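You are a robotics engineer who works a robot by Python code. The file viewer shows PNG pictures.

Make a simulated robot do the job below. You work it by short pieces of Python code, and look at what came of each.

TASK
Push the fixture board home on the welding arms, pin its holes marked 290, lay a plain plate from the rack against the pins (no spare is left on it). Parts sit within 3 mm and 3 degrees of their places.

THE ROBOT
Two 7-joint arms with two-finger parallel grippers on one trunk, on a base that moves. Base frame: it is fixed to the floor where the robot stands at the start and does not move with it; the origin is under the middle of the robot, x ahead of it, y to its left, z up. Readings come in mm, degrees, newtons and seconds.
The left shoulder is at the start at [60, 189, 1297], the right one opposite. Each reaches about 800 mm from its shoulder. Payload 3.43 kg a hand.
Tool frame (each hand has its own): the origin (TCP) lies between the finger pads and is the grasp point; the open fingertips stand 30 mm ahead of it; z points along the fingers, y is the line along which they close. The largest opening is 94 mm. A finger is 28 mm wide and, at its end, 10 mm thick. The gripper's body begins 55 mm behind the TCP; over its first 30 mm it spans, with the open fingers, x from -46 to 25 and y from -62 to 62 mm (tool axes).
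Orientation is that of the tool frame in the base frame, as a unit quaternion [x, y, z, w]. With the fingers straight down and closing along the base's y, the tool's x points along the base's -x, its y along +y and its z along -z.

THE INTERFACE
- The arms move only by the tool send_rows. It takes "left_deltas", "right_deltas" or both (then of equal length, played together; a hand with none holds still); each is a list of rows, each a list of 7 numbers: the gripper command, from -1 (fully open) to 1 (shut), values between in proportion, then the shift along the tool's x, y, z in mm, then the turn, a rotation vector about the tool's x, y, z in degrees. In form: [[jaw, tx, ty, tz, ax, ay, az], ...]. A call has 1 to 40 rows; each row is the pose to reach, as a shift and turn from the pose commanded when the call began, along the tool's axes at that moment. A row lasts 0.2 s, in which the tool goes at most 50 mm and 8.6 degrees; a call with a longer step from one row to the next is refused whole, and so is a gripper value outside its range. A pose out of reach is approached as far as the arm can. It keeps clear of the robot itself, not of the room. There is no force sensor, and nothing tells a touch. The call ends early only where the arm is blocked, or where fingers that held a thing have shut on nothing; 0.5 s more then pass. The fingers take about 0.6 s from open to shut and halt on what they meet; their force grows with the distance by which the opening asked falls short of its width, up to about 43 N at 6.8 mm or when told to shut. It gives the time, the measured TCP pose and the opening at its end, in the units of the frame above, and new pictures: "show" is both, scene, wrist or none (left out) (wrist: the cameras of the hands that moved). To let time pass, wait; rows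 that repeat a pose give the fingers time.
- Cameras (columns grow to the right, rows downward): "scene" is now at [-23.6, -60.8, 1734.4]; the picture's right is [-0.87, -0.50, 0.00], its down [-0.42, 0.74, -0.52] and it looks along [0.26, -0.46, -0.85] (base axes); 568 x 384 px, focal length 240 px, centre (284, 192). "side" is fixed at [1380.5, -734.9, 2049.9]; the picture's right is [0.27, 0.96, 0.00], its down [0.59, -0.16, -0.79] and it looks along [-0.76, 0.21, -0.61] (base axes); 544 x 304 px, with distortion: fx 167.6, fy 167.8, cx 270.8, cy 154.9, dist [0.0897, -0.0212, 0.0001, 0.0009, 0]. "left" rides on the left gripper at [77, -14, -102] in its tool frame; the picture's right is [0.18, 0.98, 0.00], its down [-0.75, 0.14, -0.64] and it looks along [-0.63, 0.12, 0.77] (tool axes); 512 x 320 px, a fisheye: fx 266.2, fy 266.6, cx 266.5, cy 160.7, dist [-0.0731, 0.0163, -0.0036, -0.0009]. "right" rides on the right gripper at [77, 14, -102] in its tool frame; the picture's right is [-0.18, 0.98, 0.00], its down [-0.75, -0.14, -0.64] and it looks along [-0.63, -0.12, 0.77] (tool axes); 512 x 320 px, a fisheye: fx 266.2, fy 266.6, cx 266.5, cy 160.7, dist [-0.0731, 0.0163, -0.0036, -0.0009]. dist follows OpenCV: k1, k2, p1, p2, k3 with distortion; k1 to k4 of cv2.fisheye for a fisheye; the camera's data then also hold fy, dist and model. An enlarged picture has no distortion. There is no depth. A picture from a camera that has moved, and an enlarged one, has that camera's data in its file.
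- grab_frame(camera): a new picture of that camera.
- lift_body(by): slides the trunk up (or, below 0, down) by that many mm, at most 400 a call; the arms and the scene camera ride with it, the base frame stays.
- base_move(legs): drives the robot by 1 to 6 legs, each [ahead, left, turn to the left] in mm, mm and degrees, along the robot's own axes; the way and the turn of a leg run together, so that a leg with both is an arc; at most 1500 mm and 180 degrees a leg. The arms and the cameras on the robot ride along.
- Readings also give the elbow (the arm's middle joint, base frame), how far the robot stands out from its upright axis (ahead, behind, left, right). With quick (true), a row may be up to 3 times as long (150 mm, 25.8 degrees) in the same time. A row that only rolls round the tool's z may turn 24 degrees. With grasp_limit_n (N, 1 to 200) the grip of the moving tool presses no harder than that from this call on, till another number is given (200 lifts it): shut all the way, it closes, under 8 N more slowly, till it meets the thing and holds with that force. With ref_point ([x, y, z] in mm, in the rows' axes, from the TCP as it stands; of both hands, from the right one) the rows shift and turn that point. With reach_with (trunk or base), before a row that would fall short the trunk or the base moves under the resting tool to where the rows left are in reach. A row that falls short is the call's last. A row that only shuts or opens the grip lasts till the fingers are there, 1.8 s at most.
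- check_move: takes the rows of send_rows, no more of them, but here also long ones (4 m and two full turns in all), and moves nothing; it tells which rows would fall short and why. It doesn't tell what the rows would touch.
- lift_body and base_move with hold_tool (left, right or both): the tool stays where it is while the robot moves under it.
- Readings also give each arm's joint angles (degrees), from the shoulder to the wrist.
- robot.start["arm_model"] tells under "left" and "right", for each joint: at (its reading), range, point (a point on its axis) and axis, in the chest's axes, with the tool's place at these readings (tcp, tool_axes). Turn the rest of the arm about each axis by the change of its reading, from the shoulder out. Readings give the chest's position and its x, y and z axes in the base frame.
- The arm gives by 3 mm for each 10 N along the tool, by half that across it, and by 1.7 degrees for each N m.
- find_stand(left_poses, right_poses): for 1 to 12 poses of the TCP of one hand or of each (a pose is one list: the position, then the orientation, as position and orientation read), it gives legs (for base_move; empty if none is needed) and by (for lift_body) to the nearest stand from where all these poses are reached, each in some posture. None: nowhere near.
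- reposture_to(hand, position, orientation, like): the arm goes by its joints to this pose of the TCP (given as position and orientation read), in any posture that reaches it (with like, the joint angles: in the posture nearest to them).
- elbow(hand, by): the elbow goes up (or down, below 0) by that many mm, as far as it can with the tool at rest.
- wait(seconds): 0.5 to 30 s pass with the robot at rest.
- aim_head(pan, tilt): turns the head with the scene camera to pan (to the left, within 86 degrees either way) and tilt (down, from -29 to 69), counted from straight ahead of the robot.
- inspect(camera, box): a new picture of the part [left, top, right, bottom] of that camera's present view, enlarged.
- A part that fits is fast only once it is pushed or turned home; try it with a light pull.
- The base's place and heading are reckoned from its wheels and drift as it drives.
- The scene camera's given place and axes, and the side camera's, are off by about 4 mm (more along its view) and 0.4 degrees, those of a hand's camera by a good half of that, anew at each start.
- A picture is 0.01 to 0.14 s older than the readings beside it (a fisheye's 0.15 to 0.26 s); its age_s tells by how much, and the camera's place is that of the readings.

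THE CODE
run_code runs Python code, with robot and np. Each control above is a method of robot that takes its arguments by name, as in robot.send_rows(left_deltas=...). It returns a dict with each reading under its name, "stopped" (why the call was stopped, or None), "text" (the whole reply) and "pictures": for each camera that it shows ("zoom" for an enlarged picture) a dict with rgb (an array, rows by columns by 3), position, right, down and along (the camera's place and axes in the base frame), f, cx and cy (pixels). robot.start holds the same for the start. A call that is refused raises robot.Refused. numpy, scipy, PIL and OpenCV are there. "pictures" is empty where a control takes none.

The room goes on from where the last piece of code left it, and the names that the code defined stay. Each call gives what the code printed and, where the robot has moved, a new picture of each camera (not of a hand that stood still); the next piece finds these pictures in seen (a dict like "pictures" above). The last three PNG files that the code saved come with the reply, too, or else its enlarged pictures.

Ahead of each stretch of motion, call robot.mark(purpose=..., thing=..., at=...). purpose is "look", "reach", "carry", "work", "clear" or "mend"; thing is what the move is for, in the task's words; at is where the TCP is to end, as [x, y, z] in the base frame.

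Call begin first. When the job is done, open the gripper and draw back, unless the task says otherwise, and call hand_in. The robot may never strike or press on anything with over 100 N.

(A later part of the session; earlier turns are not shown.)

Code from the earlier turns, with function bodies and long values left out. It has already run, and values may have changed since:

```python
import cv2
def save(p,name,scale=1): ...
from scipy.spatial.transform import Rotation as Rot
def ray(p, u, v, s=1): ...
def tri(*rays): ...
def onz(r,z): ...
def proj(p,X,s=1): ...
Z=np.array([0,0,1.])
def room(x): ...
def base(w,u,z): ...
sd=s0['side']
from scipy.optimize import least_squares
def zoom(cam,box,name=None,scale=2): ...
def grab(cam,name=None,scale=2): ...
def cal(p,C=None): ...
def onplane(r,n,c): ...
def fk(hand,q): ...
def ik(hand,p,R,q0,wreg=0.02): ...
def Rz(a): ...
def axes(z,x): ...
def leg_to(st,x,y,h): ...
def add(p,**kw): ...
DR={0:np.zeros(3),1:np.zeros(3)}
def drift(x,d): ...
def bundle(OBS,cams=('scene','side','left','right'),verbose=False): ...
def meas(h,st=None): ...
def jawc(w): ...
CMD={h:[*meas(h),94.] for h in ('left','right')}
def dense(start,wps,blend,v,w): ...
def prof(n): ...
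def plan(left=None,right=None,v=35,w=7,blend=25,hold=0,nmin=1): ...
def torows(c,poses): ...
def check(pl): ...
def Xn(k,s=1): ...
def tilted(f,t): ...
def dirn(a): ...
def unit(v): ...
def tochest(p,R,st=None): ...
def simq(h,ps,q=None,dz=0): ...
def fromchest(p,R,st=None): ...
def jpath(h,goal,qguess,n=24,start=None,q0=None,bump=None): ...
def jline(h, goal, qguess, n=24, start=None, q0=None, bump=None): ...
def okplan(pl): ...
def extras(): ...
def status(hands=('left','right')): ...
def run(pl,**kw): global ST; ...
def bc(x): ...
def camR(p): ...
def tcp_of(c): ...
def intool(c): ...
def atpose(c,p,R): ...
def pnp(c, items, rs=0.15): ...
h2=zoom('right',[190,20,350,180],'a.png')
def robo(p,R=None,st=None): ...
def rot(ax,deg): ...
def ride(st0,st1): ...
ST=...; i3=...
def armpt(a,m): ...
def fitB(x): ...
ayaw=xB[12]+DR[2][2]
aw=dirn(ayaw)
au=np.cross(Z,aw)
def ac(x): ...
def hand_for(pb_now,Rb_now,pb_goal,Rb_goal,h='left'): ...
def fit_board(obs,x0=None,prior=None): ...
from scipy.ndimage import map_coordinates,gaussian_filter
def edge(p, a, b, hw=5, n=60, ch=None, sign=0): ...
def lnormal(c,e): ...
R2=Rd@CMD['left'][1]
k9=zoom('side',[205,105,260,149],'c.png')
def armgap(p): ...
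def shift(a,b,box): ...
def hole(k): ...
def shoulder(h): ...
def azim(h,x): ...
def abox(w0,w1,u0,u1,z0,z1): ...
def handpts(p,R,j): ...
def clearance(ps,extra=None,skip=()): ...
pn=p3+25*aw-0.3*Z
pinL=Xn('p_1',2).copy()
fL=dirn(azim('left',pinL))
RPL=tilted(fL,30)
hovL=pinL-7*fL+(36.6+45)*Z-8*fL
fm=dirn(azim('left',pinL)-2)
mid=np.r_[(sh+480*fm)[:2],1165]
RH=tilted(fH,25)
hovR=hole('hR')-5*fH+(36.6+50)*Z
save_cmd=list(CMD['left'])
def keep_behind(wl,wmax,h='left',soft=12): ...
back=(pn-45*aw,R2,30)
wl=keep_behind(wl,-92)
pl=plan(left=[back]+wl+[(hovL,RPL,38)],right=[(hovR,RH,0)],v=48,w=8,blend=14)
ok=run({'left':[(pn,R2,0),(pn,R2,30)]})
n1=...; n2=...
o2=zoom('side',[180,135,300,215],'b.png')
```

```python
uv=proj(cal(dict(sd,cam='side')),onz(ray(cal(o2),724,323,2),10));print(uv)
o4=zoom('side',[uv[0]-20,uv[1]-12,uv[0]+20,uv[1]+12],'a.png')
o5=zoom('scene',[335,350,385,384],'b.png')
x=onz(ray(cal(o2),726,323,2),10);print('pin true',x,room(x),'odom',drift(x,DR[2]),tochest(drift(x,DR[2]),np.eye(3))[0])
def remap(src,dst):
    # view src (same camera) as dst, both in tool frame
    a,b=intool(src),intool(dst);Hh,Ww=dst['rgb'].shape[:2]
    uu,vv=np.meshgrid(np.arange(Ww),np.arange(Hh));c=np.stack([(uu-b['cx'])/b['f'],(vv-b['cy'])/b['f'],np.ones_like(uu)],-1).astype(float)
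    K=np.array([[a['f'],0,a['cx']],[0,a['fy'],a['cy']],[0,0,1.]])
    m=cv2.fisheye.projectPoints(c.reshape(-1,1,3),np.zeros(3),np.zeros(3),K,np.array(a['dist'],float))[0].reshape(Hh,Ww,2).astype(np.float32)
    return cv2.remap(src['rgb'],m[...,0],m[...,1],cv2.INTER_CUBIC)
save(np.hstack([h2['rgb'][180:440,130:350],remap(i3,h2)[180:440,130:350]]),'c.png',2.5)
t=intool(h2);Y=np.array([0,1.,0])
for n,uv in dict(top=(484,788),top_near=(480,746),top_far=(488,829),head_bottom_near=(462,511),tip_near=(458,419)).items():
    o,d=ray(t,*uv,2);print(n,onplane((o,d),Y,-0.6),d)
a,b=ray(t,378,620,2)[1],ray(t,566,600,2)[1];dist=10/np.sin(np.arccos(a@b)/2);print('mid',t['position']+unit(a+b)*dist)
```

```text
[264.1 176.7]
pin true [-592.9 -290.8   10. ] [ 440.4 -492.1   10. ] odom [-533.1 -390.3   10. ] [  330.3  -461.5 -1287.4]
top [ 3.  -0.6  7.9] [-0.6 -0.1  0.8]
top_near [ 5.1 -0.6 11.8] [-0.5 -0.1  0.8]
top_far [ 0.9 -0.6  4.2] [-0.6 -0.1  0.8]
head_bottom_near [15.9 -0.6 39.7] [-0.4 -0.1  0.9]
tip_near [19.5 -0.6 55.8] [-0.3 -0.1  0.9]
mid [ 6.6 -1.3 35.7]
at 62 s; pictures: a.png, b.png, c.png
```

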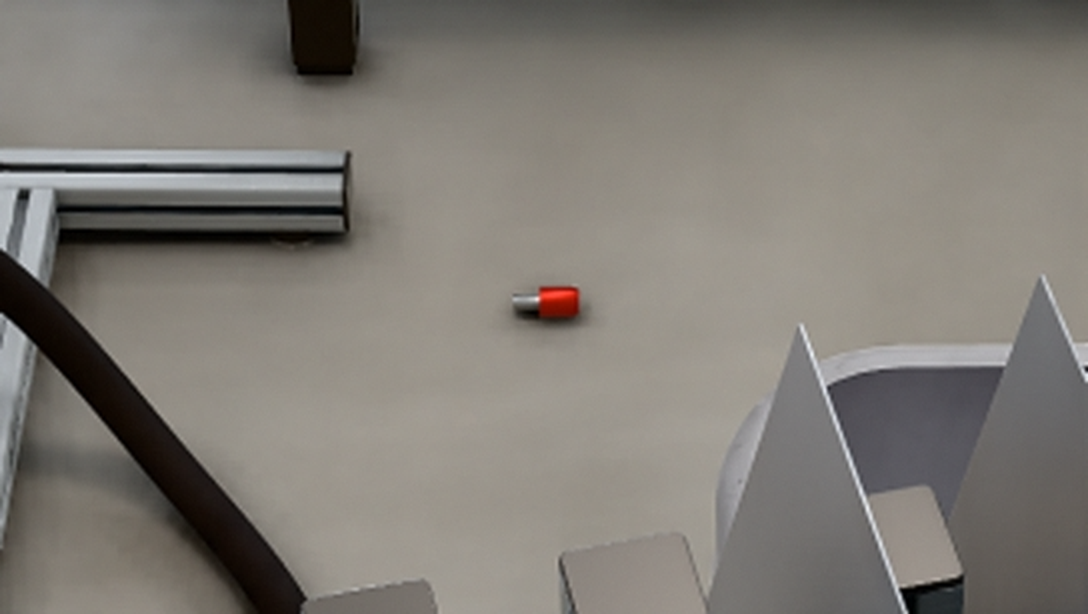

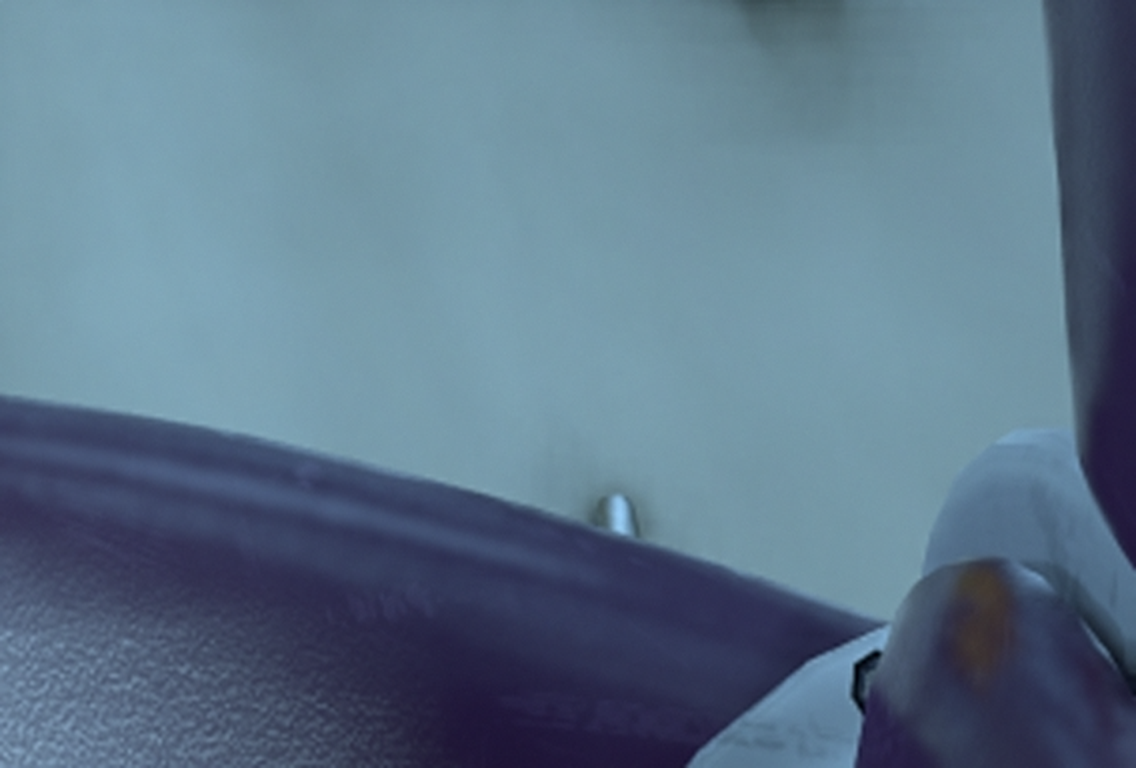

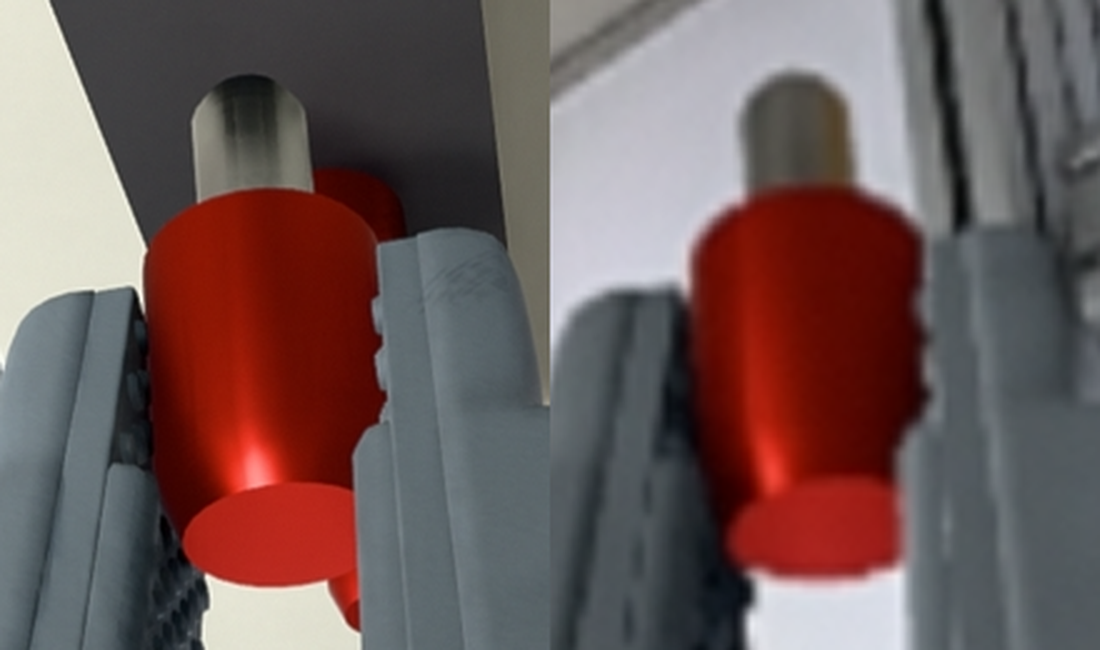

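```python
n5=zoom('left',[220,0,440,100],'a.png')
def pintop(p,uv,r=70,dbg=None):
    # centre of the flat, evenly red top of a pin
    im=gaussian_filter(p['rgb'].astype(float),(0.8,0.8,0));c=(np.array(uv,float)+.5)/2-.5
    for it in range(2):
        ref=im[int(c[1])-3:int(c[1])+4,int(c[0])-3:int(c[0])+4].reshape(-1,3).mean(0);pts=[]
        for a in np.arange(72)*np.pi/36:
            ss=np.arange(3,r/2*1.5,.2);xy=c[:,None]+np.outer([np.cos(a),np.sin(a)],ss)
            d=np.linalg.norm(np.stack([map_coordinates(im[...,k],xy[::-1],order=1,mode='nearest') for k in range(3)],1)-ref,axis=1)
            i=np.argmax(d>12)
            if d[i]>12:
                j=i+np.argmax(np.gradient(d)[i:i+10]);pts.append(xy[:,j])
        pts=np.array(pts,np.float32)
        for _ in range(3):
            (cx,cy),(A,B),ang=cv2.fitEllipse(pts);t=np.radians(ang)
            q=(pts-[cx,cy])@np.array([[np.cos(t),-np.sin(t)],[np.sin(t),np.cos(t)]]);e=np.abs(np.hypot(q[:,0]/A*2,q[:,1]/B*2)-1)
            pts=pts[e<max(np.percentile(e,80),.01)]
        c=np.array([cx,cy])
    return (c+.5)*2-.5,2*max(A,B)
print(pintop(n2,(537,241)),pintop(n2,(840,400)))
c=cal(n5)
for k in ('p_1','p_2','k_c1','k_c2','t_corner'): print(k,proj(c,Xn(k,2),2))
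```

```text
(array([539.1, 239.5]), 117.59185028076172) (array([840. , 399.9]), 104.87602233886719)
p_1 [199.4 516.1]
p_2 [394.5 621.2]
k_c1 [129.9 248.6]
k_c2 [692.4 623.8]
t_corner [820.9 607.4]
at 62 s; pictures: a.png
```

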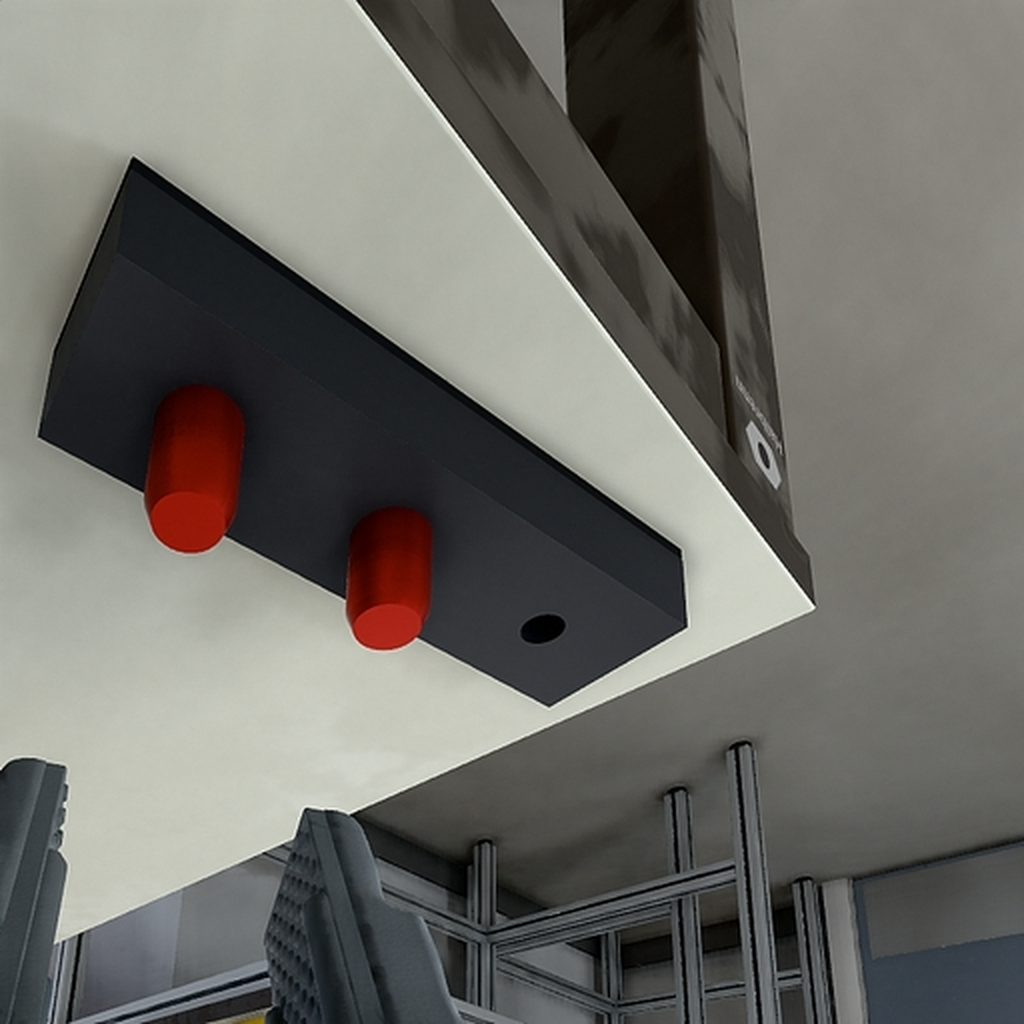

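```python
h3b=Xn('p_3',2).copy();h3b[2]=868
pT,RT=pnp(n5,[(Xn('p_1',2),pintop(n5,(189,522),50)[0]),(Xn('p_2',2),pintop(n5,(388,626),50)[0]),(h3b,(543,629)),(Xn('k_c1',2),(117,252)),(Xn('t_c1',2),(133,156)),(Xn('k_c2',2),(688,627)),(Xn('t_c2',2),(682,549)),(Xn('t_corner',2),(816,608))])
offL=pT-CMD['left'][0];print(offL)
gL=pinL-9*fL+35*Z+0.6*RPL[:,1]
robot.mark(purpose='reach',thing='second pin',at=list(gL-offL))
pl=plan(left=[(gL-offL+35*Z,RPL,36),(gL-offL+7*Z,RPL,36)],v=16,blend=8)
if okplan(pl):
    run(pl)
    q1_=zoom('left',[190,20,420,180],'a.png')
    c=atpose(q1_,gL+7*Z,RPL)
    for k in ('p_1','p_2','k_c1','t_c1','k_c2','t_c2'): print(k,proj(c,Xn(k,2),2))
```

```text
pnp res [ 0.4 -0.7  0.  -1.3 -0.1 -0.2  0.1 -1.6 -0.4  1.6 -0.2 -0.1 -1.2  1.1  1.5  1.8] [ 0.1  2.1 -2.2  0.1 -0.  -0. ]
[ 0.5  2.1 -2.9]
8 rows; every row is in reach
left pos [ 662.  -118.8  911.2] err [-2.8 -1.3 -1.7] rot err(base) [0.11, -0.1, -0.12] width 35.3 q [113.8, 61.8, 30.1, 68.9, 1.1, -11.0, -0.7]
chest [-20.1, -148.7, 1297.9] stopped None []
p_1 [305.2 675.2]
p_2 [568.9 766.8]
k_c1 [202.2 370.6]
t_c1 [225.3 234.7]
k_c2 [945.2 729. ]
t_c2 [925.6 624. ]
at 65 s; pictures: scene, left, side, a.png
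```

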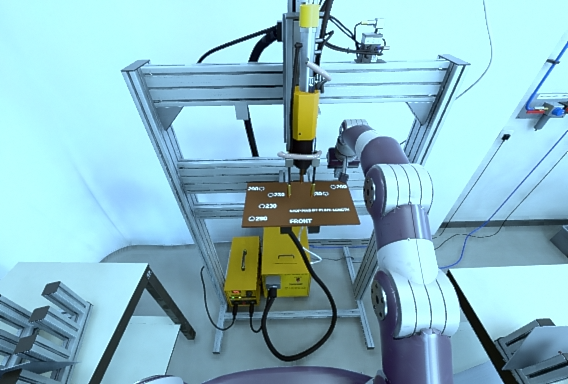

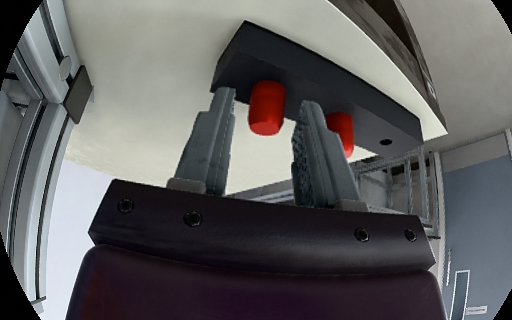

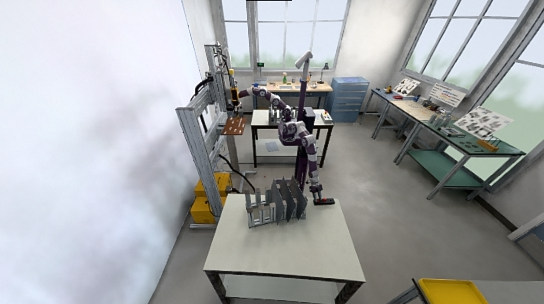

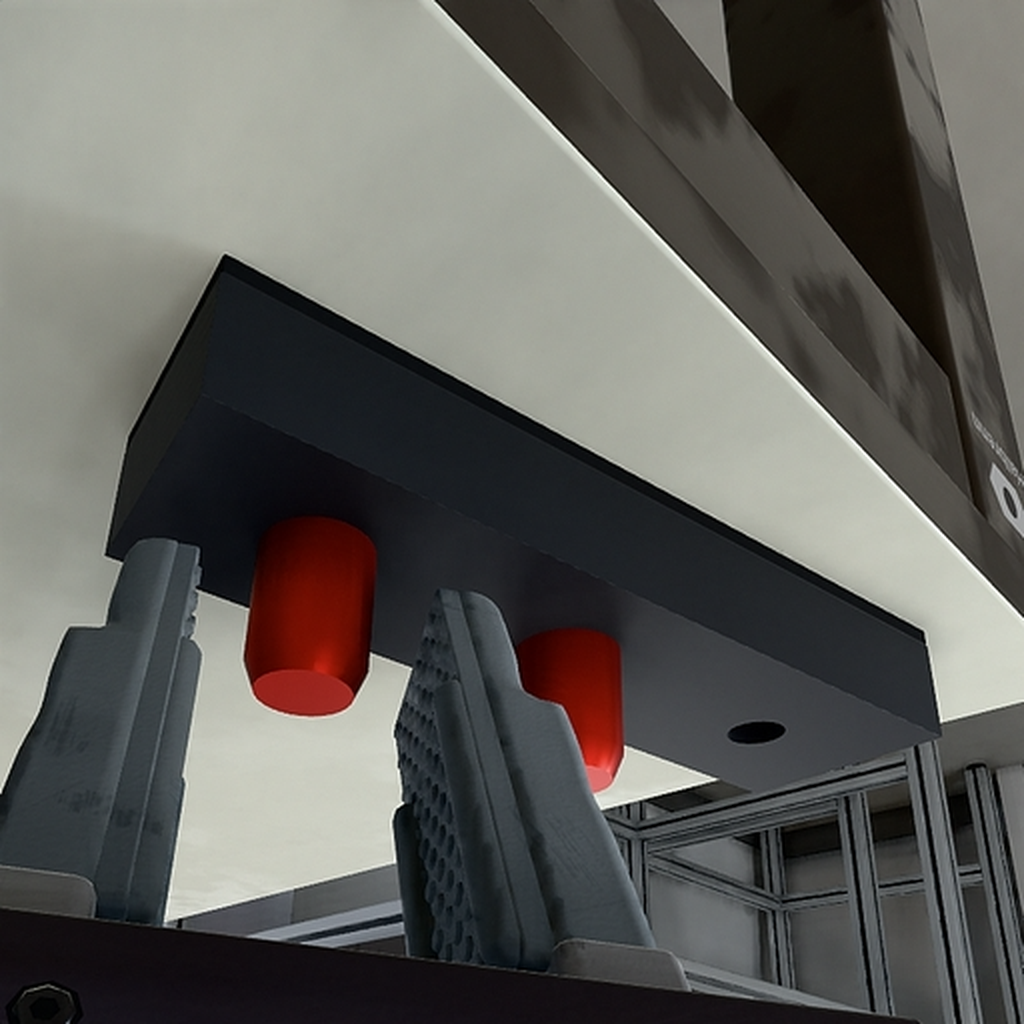

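```python
pT,RT=pnp(q1_,[(Xn('p_1',2),(303,692)),(h3b,(757,732)),(Xn('k_c1',2),(201,394)),(Xn('t_c1',2),(225,254)),(Xn('k_c2',2),(942,736)),(Xn('t_c2',2),(924,631))])
corr=gL-pT;print('to go',corr,corr@fL)
assert np.linalg.norm(corr)<11
g=CMD['left'][0]+corr
ok=run({'left':[(CMD['left'][0]+corr*[1,1,.5],RPL,36),(g,RPL,36),(g,RPL,0)]},grasp_limit_n=28)
if ok and 17<ST['left_gripper_width']<21:
    fS=dirn(azim('left',hole('hL')));RHL=tilted(fS,30);hovHL=hole('hL')-9*fS+(35+45)*Z
    robot.mark(purpose='carry',thing='second pin to the left rear 290 hole',at=list(hovHL-45*Z))
    q2_=zoom('left',[190,20,350,180],'a.png')
    run(plan(left=[(g+45*Z,RPL,0)],v=14))
    q3_=zoom('left',[190,20,350,180],'b.png');q4_=zoom('left',[190,0,420,120],'c.png')
```

```text
pnp res [ 1.7 -1.5 -0.4  1.   0.1 -1.8 -1.4  1.4  0.8  1.  -0.8  0.9] [-0.2  2.2 -0.7  0.1 -0.  -0. ]
to go [ 1.7  0.8 -5.3] 1.8694330114663633
left pos [ 663.2 -117.2  905.3] err [-3.3 -0.5 -2.3] rot err(base) [0.24, 0.03, -0.2] width 18.3 q [113.8, 63.2, 29.6, 67.7, 1.9, -10.5, -1.7]
chest [-20.0, -148.7, 1297.9] stopped None []
left pos [ 664.9 -117.   950.9] err [-1.6 -0.3 -1.7] rot err(base) [0.2, 0.13, -0.08] width 18.3 q [113.8, 54.7, 30.2, 73.6, 2.1, -8.4, -1.9]
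chest [-20.1, -148.8, 1297.9] stopped None []
at 68 s; pictures: scene, left, side, a.png, b.png, c.png
```

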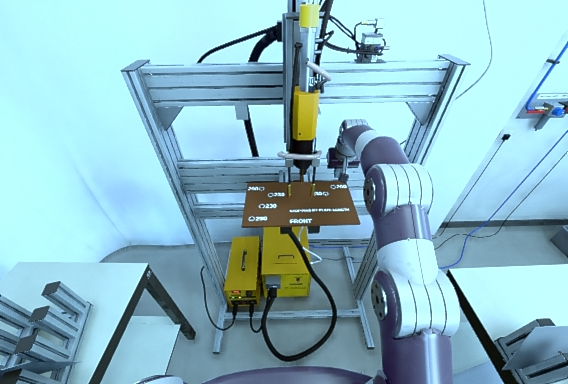

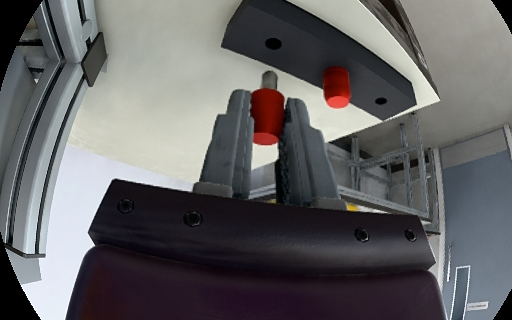

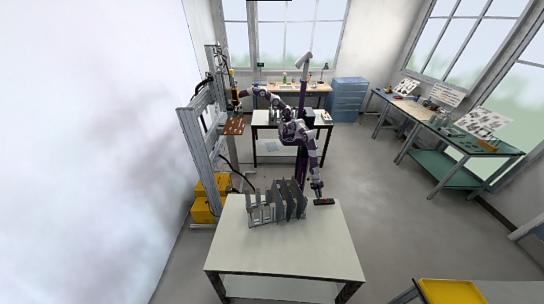

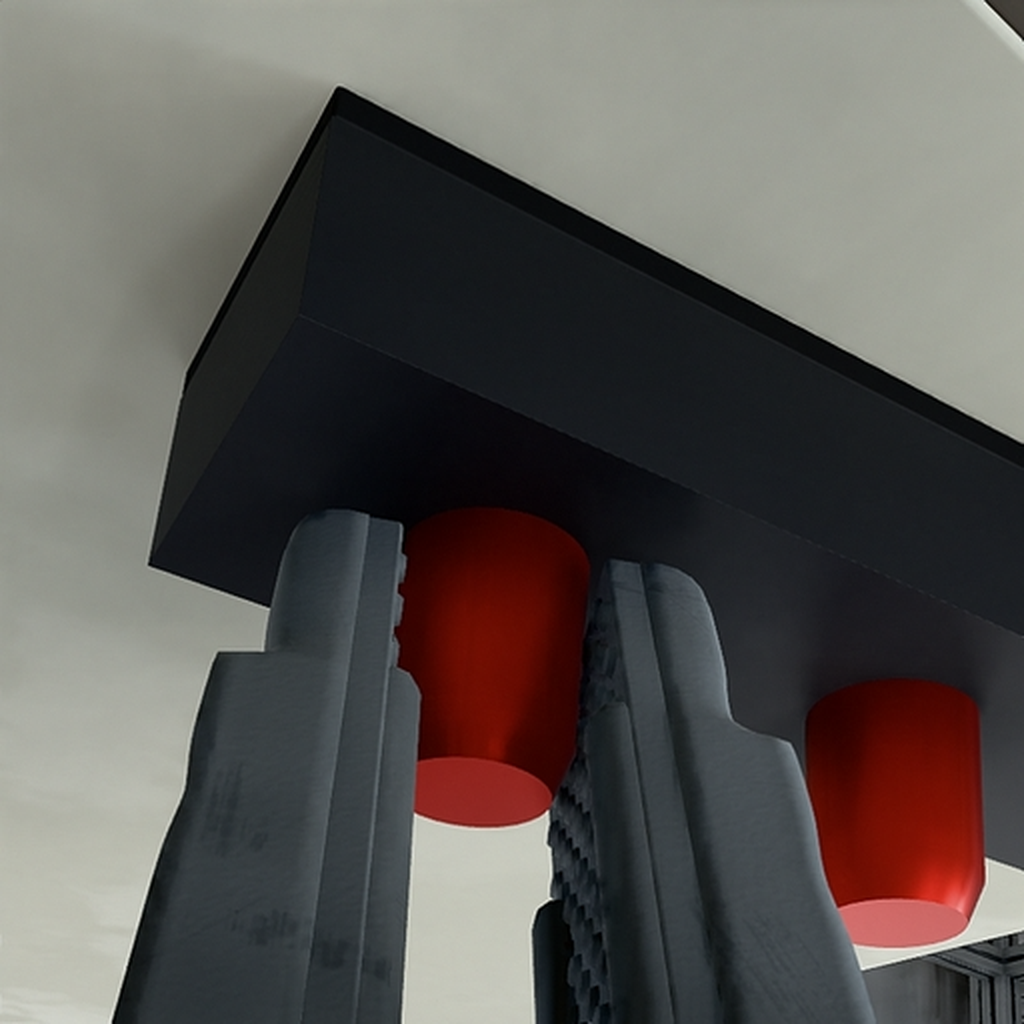

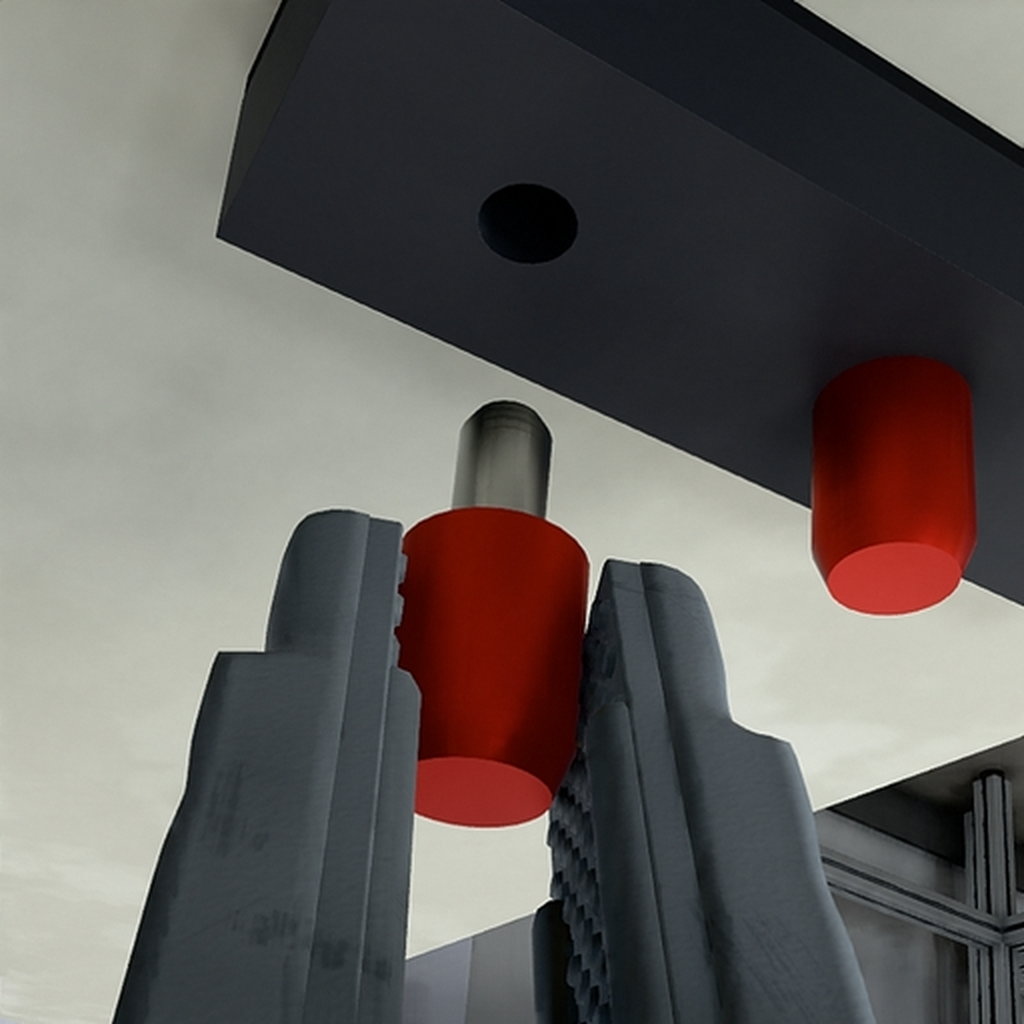

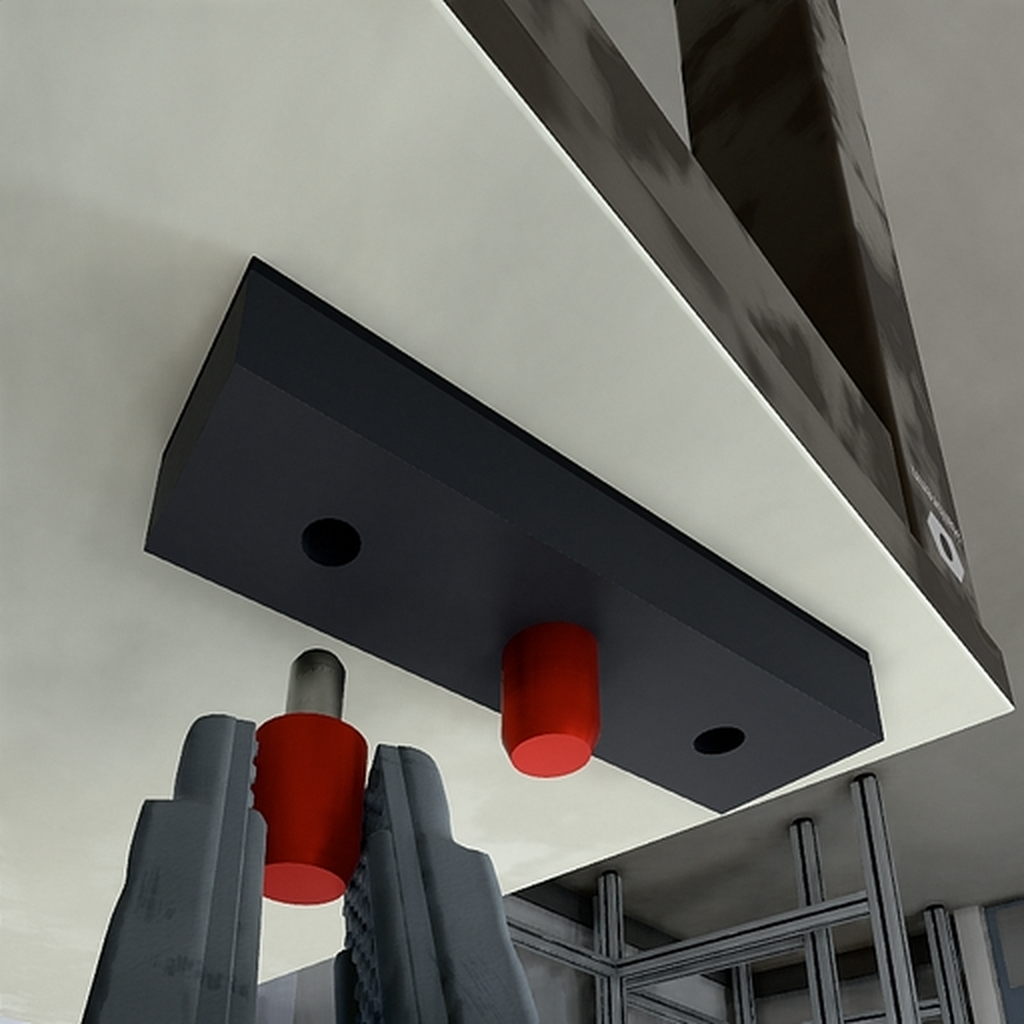

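```python
h1b=pinL.copy()
pT,RT=pnp(q4_,[(h1b,(331.5,542)),(Xn('p_2',2),(549,755)),(h3b,(719.5,740)),(Xn('k_c1',2),(236,362)),(Xn('t_c1',2),(253,256)),(Xn('k_c2',2),(884,740)),(Xn('t_c2',2),(870,655)),(Xn('t_corner',2),(1015,708))])
print('head bottom in tool (from lift)',RT.T@(pinL+45*Z-pT),'planned',RPL.T@(pinL-gL))
c=atpose(q3_,gL,RPL)
for n,uv in dict(top=(482,792),shL=(455,480),shR=(549,480),shL2=(461,428),shR2=(552,441),headR=(586,600)).items():
    x,e=tri(ray(c,*uv,2),(pinL,Z));print(n,'r',round(2*e[0],2),'z',round(x[2]-868,1))
for n,uv,r_ in [('head bottom',(497,508),10),('tip',(506,400),4),('tip',(506,400),3)]:
    x,e=tri(ray(c,*uv,2),(pinL-r_*fL,Z));print(n,round(x[2]-868,1))
for n,(cc_,uvs,z) in {'block hole':(atpose(q3_,pT,RT),[(478,220),(578,226)],868),'board hole':(cal(n1),[(458,301),(542,293)],1186+0)}.items():
    a,b=[onz(ray(cc_,*uv,2),z) for uv in uvs];print(n,np.linalg.norm(a-b))
# fallen pin
co=cal(o4);ptop=drift(onz(ray(co,580,302,2),10),DR[2]);pbot=drift(onz(ray(co,539,302,2),10),DR[2]);ptip=drift(onz(ray(co,512,302,2),10),DR[2])
print(ptop,pbot,ptip,np.linalg.norm(ptip-pbot),'scene tip',onz(ray(cal(o5),613,500,2),10))
aF=unit(ptip-ptop);print('axis rel. arms',np.degrees(np.arctan2(aF[1],aF[0]))-ayaw)
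def floorR(a,beta):
    b=np.radians(beta);return axes(np.cos(b)*a-np.sin(b)*Z,np.cos(b)*Z+np.sin(b)*a)
for dz in (-700,-800,-860):
  for beta in (40,45):
    for g_ in ([70,40,20,80,-60,50,150],[70,40,20,80,60,50,-150],[70,40,20,80,60,-50,50],[70,40,20,80,-60,-50,-50]):
        q,e=ik('right',*tochest(pbot-25*aF+(30-dz)*Z,floorR(aF,beta)),g_)
        if e<1: print(dz,beta,q)
```

```text
pnp res [ 0.5 -0.3  1.5 -1.7 -0.4  0.7 -0.7 -0.7 -0.6  1.7  0.4 -0.3 -2.6 -2.1  2.1  3. ] [-0.9  2.3 -2.9  0.  -0.   0. ]
head bottom in tool (from lift) [ 9.1 -0.6 34.9] planned [ 9.7 -0.6 34.8]
top r 0.86 z 27.2
shL r 5.21 z -8.0
shR r 4.58 z -9.4
shL2 r 5.22 z -14.7
shR2 r 4.53 z -14.3
headR r 9.4 z 5.1
head bottom 1.9
tip -15.8
tip -16.6
block hole 11.440494940496313
board hole 10.50174546492782
[-528.1 -372.8   10. ] [-533.2 -399.3   10. ] [-536.5 -416.8   10. ] 17.806781435169142 scene tip [-536.8 -415.    10. ]
axis rel. arms 0.6830431977544436
-700 40 [  70.1   94.5   51.1   27.4  -75.6  -47.9 -171. ]
-700 40 [  70.1   94.5   51.1   27.4  -75.6  -47.9 -171. ]
-700 45 [  67.9   90.5   52.7   30.3  -73.9  -42.8 -171. ]
-700 45 [  67.9   90.5   52.7   30.3  -73.9  -42.8 -171. ]
-800 40 [ 70.1  76.7  35.1  76.  -64.  -53.  171. ]
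-800 40 [  70.1   60.7   77.    35.3  -75.6  -47.9 -171. ]
-800 40 [ 70.1  85.2  17.4  88.6 -61.8 -54.6 167.2]
-800 40 [  70.1   60.7   77.    35.3  -75.6  -47.9 -171. ]
-800 45 [ 67.9  74.2  34.8  78.3 -61.2 -48.2 171. ]
-800 45 [  67.9   57.8   75.4   40.3  -73.9  -42.8 -171. ]
-800 45 [ 67.9  83.1  16.7  91.1 -58.6 -49.9 167. ]
-800 45 [  67.9   57.8   75.4   40.3  -73.9  -42.8 -171. ]
-860 40 [ 70.1  62.8  39.3  85.7 -64.  -53.  171. ]
-860 40 [  70.1   43.2   81.4   48.4  -75.6  -47.9 -171. ]
-860 40 [ 70.1  73.4  18.8  99.8 -61.3 -55.  166.3]
-860 40 [  70.1   43.2   81.4   48.4  -75.6  -47.9 -171. ]
-860 45 [ 67.9  61.5  36.7  89.1 -61.2 -48.2 171. ]
-860 45 [  67.9   41.5   77.9   54.1  -73.9  -42.8 -171. ]
-860 45 [ 67.9  71.5  17.6 102.  -58.4 -50.1 166.6]
-860 45 [  67.9   41.5   77.9   54.1  -73.9  -42.8 -171. ]
at 68 s; pictures: none, as the robot has not moved
```

```python
BETA=45;RF=floorR(aF,BETA)
preF=pbot-25*aF+(30+860+110)*Z
st=(CMD['right'][0]-70*aw-50*au,CMD['right'][1],10)
wr,qF=jline('right',(preF,RF,44),[68,55,5,120,-58,-50,166],start=st);print(qF)
sh=shoulder('left')
up=(np.r_[(sh+490*dirn(azim('left',pinL)-1))[:2],1185],tilted(dirn(azim('left',pinL)-1),30),0)
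def polar(h,a,b,n=16,tilt=(30,30),rp=2.0):
    sh=shoulder(h);a0=azim(h,a[0]);a1=azim(h,b[0]);r0=np.linalg.norm((a[0]-sh)[:2]);r1=np.linalg.norm((b[0]-sh)[:2]);out=[]
    for t in np.arange(1,n+1)/n:
        f=dirn(a0+t*(a1-a0));tr=t**rp if r1>r0 else 1-(1-t)**rp;tz=1-(1-t)**2 if b[0][2]>a[0][2] else t**2
        out.append((np.r_[(sh+f*(r0+tr*(r1-r0)))[:2],a[0][2]+tz*(b[0][2]-a[0][2])],tilted(f,tilt[0]+t*(tilt[1]-tilt[0])),a[2]+t*(b[2]-a[2])))
    out[-1]=b
    return out
pl=plan(left=[up]+polar('left',up,(hovHL,RHL,0)),right=[st]+wr,v=42,w=7.5,blend=25)
clearance(pl['left'],extra=np.array([[18,0,51.]]));clearance(pl['right'])
print(simq('right',pl['right'])[::4]);print(simq('left',pl['left'])[::4])
okplan(pl)
okplan({'right':pl['right'][::2]+[(preF-k*Z,RF,44) for k in (0,40,80,115)]})
```

```text
[ 67.9  59.2   1.6 126.6 -61.2 -48.2 171. ]
{'board': (23, 34), 'arms': (72, 36), 'legs': (52, 36), 'gun': (25, 36), 'beam': (102, 36), 'tab': (118, 36), 'rack': (71, 9)}
{'board': (42, 5), 'arms': (86, 0), 'legs': (45, 0), 'gun': (31, 0), 'beam': (117, 0)}
[[  2.5  44.4   0.3  61.3   0.1  49.3  -0.3   0. ]
 [ 10.4  28.1   7.4  82.9   1.8  36.5  -2.7   0. ]
 [ 17.9  23.8  12.6  91.5  -6.7  25.   20.5   0. ]
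 [ 26.1  19.5  20.4  97.7 -16.2  13.   46.    0. ]
 [ 34.8  17.4  27.1 102.8 -15.8   0.9  62.    0. ]
 [ 43.6  27.5  15.2 116.6 -31.1 -13.2  92.7   0. ]
 [ 51.7  33.8  13.3 121.  -41.8 -24.  117.5   0. ]
 [ 58.8  40.7  12.5 122.3 -50.9 -33.5 139.9   0. ]
 [ 64.7  48.3  12.3 121.7 -58.3 -42.2 160.4   0. ]
 [ 67.9  59.2   1.7 126.5 -61.2 -48.2 171.    0. ]]
[[113.8  52.8  30.3  74.9   1.4  -8.1  -1.    0. ]
 [113.4  28.9  30.5  89.2  -2.5   1.2   2.6   0. ]
 [103.3  16.2  25.2  94.8  -0.   13.7   0.    0. ]
 [ 84.1  15.9  23.2  93.1  -0.2  17.8   0.1   0. ]
 [ 65.3  17.4  21.   89.7  -0.2  21.9   0.2   0. ]
 [ 47.1  20.4  18.6  85.   -0.2  26.    0.2   0. ]
 [ 29.6  25.1  15.9  78.7  -0.2  30.2   0.2   0. ]
 [ 13.   31.4  12.7  70.9  -0.2  34.9   0.2   0. ]
 [ -2.7  39.4   8.8  61.3  -0.2  40.5   0.1   0. ]
 [-12.1  46.    5.5  53.5  -0.1  45.    0.    0. ]]
37 rows; every row is in reach
23 rows; every row is in reach
at 68 s; pictures: scene, side
```

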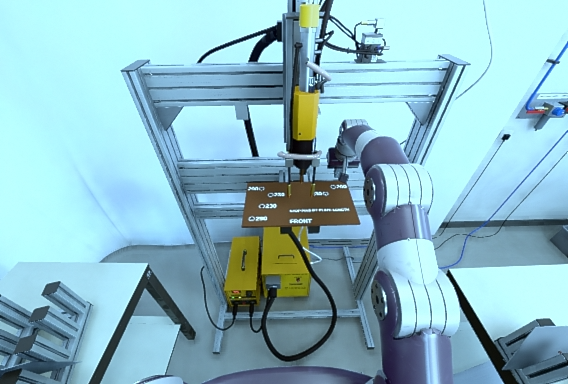

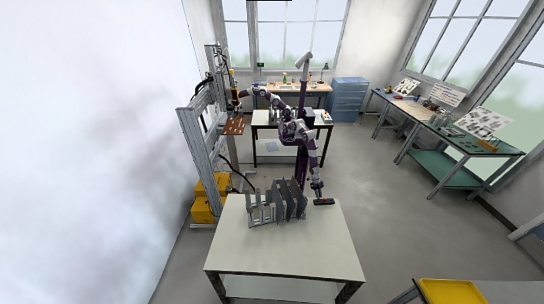

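```python
run(pl)
r1_=zoom('left',[190,20,350,180],'a.png');r2_=zoom('left',[120,0,420,130],'b.png');r3_=zoom('scene',[210,140,370,245],'c.png')
c=cal(r2_)
for k in ('hL','2L','backL','2S'): print(k,proj(c,hole(k),2))
```

```text
left pos [ -86.  -826.1 1266.4] err [-0.8 -0.8  0.3] rot err(base) [-0.09, 0.05, -0.17] width 18.3 q [-11.9, 47.0, 1.5, 58.0, 0.2, 43.3, -0.4]
right pos [-526.4 -374.9 1009.9] err [ 2.1 -0.1 -0.1] rot err(base) [0.09, -0.05, 0.06] width 42.8 q [67.9, 52.3, 15.0, 119.8, -61.3, -48.2, 171.1]
chest [-23.0, -149.7, 1302.5] stopped None []
hL [524.6 519.1]
2L [368.6 376.9]
backL [704.9 619. ]
2S [499.  -71.1]
at 77 s; pictures: scene, right, left, side, a.png, b.png, c.png
```

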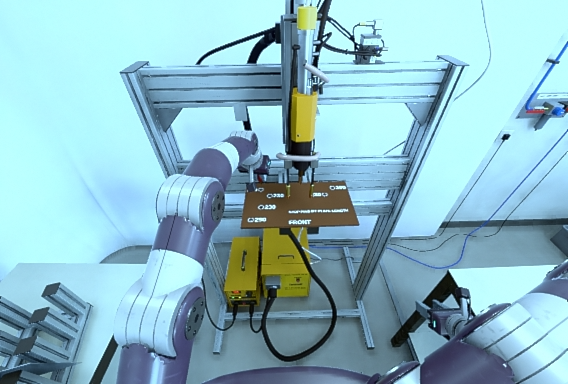

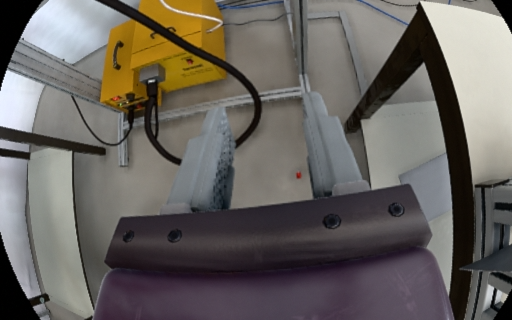

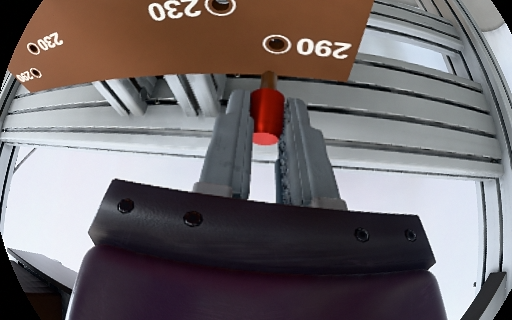

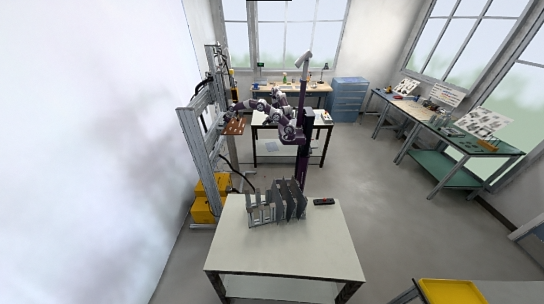

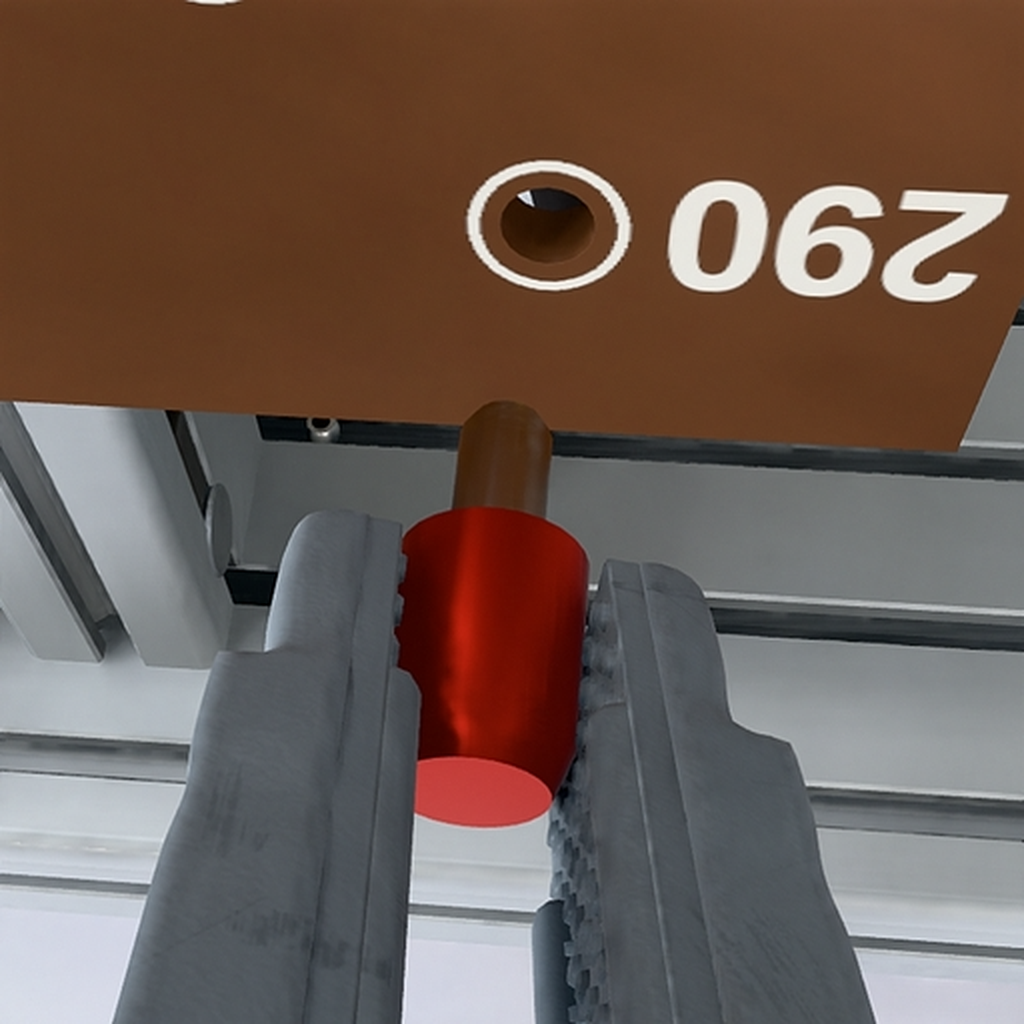

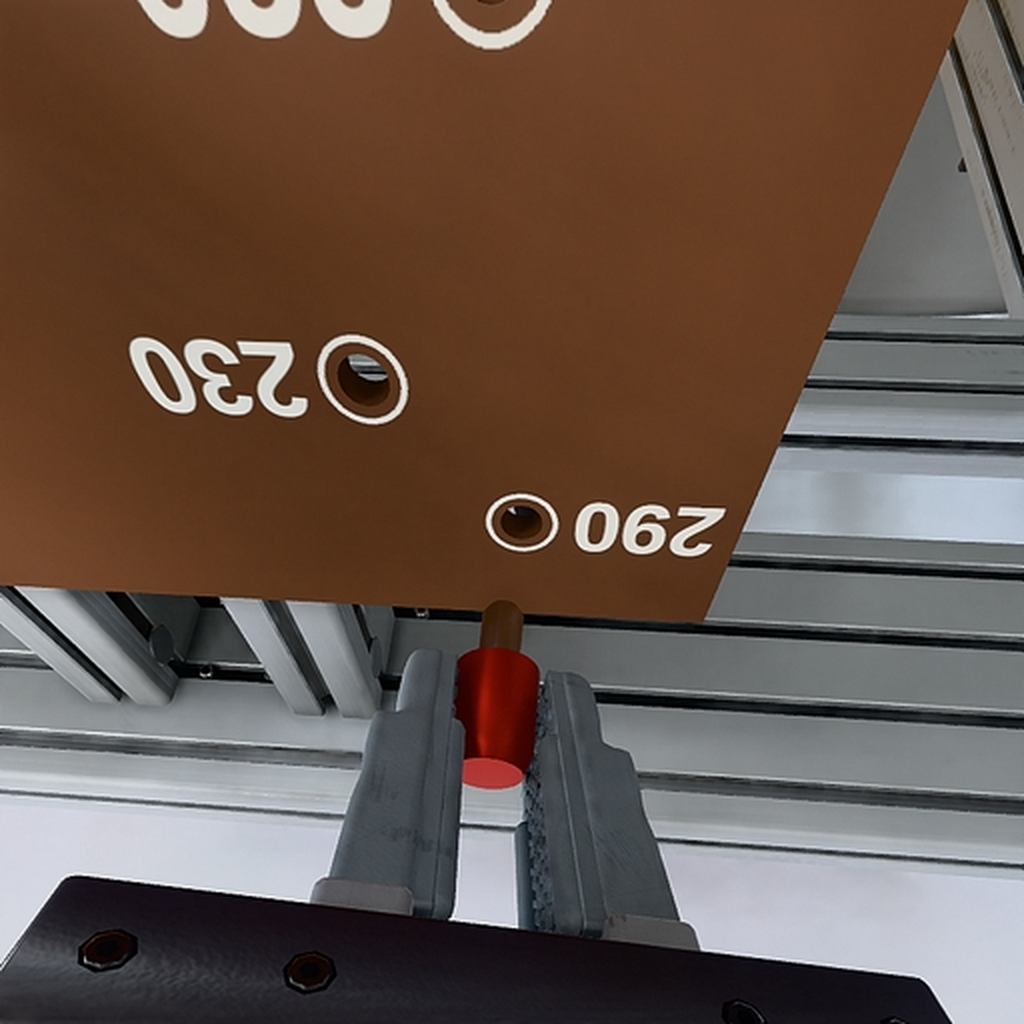

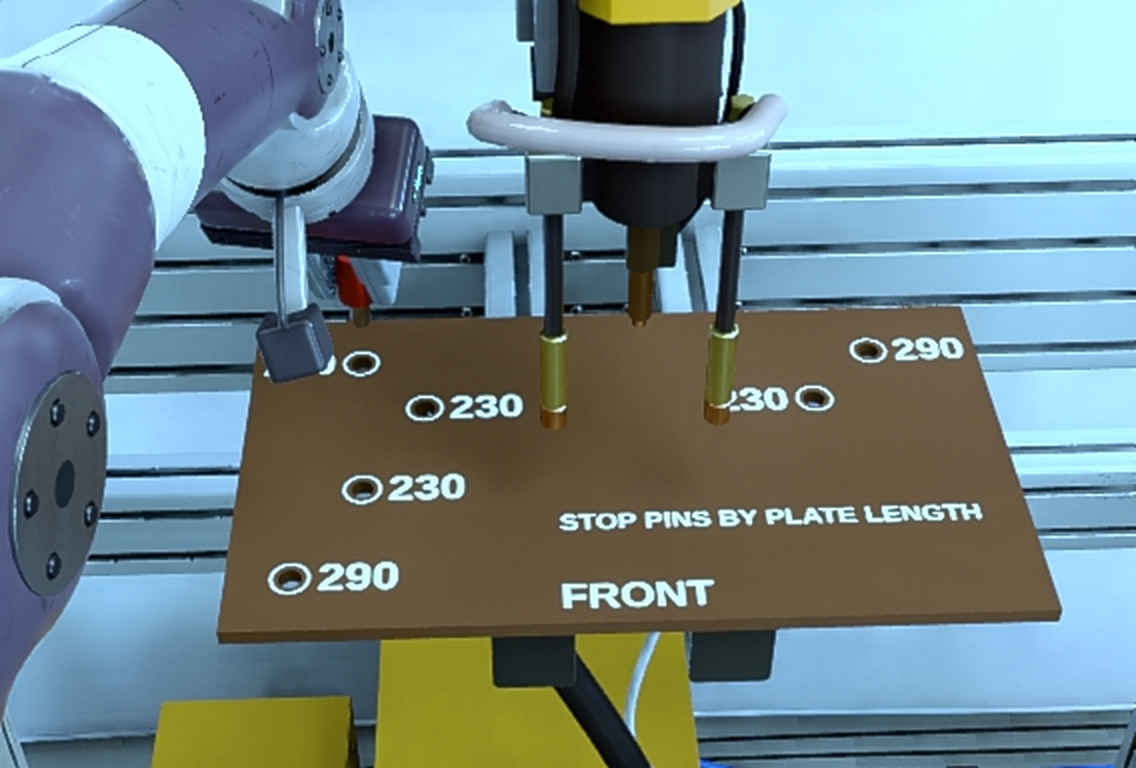

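```python
def ring(p,X,c=None):
    c=c or cal(p);g=p['rgb'][...,2].astype(float);X=np.array(X,float).copy()
    for it in range(4):
        pts=[];rr=np.arange(4 if it==0 else 7,14 if it==0 else 11,.05)
        for a in np.arange(48)*np.pi/24:
            Pw=X+np.outer(rr,[np.cos(a),np.sin(a),0]);d=Pw-c['position'];zc=d@c['along']
            u=c['cx']+c['f']*(d@c['right'])/zc;v=c['cy']+c['f']*(d@c['down'])/zc
            if u.min()<0 or v.min()<0 or u.max()>g.shape[1]-1 or v.max()>g.shape[0]-1: continue
            val=map_coordinates(g,[v,u],order=1)
            if val.max()<130: continue
            w_=np.maximum(val-0.7*val.max(),0);pts.append((w_@Pw/w_.sum())[:2])
        pts=np.array(pts)
        s=least_squares(lambda x:np.linalg.norm(pts-x[:2],axis=1)-x[2],np.r_[X[:2],9],loss='cauchy',f_scale=.15);X[:2]=s.x[:2]
    return proj(c,X,2),s.x[2],len(pts)
def pnpm(views,rs=0.15):
    p0,R0=tcp_of(views[0][0])
    def f(x):
        res=[]
        for c,items in views:
            q=atpose(c,p0+x[:3],Rot.from_rotvec(np.radians(x[3:])).as_matrix()@R0)
            res+=[(proj(q,X,2)-uv)/2 for X,uv in items]
        return np.r_[np.concatenate(res),x[3:]/rs]
    s=least_squares(f,np.zeros(6));print('pnp res',np.round(2*s.fun[:-3],1),np.round(s.x,2).tolist())
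    return p0+s.x[:3],Rot.from_rotvec(np.radians(s.x[3:])).as_matrix()@R0
r4_=zoom('left',[10,20,110,110])
views=[]
for p,ks in ((r1_,['hL']),(r2_,['2L']),(r4_,['2R','hR'])):
    it=[]
    for k in ks:
        uv,r_,n=ring(p,hole(k));print(k,uv,round(r_,2),n);it.append((hole(k),uv))
    views.append((p,it))
views[0][1].append((hole('backL'),(959,452)))
pT,RT=pnpm(views)
PINT=np.array([9.2,-0.6,34.6])
d=hole('hL')-(pT+RT@PINT);print('to seat',d,'fwd',d@fS,'left',d@np.cross(Z,fS))
assert np.linalg.norm(d[:2])<6 and 40<-d[2]<52
seat=CMD['left'][0]+d
run(plan(left=[(seat+21*Z,RHL,0)],v=9))
r5_=zoom('left',[190,20,350,180],'a.png')
```

```text
hL [548.  228.4] 8.59 48
2L [362.6 382. ] 8.6 48
2R [321.5 750.2] 8.58 48
hR [386.8 856.8] 8.57 48
pnp res [-0.1 -0.5 -0.5  0.6  1.2 -0.1  0.   0.  -0.5  0.3] [0.55, -0.4, -1.91, -0.01, 0.02, -0.08]
to seat [  2.2   0.4 -43.4] fwd -1.224145223099326 left 1.849665863246447
left pos [ -83.7 -825.  1243.8] err [-0.7 -0.1  0.1] rot err(base) [-0.09, 0.05, -0.17] width 18.3 q [-11.8, 46.9, 3.5, 60.2, 0.4, 39.3, -0.6]
chest [-23.1, -149.8, 1302.5] stopped None []
at 78 s; pictures: scene, left, side, a.png
```

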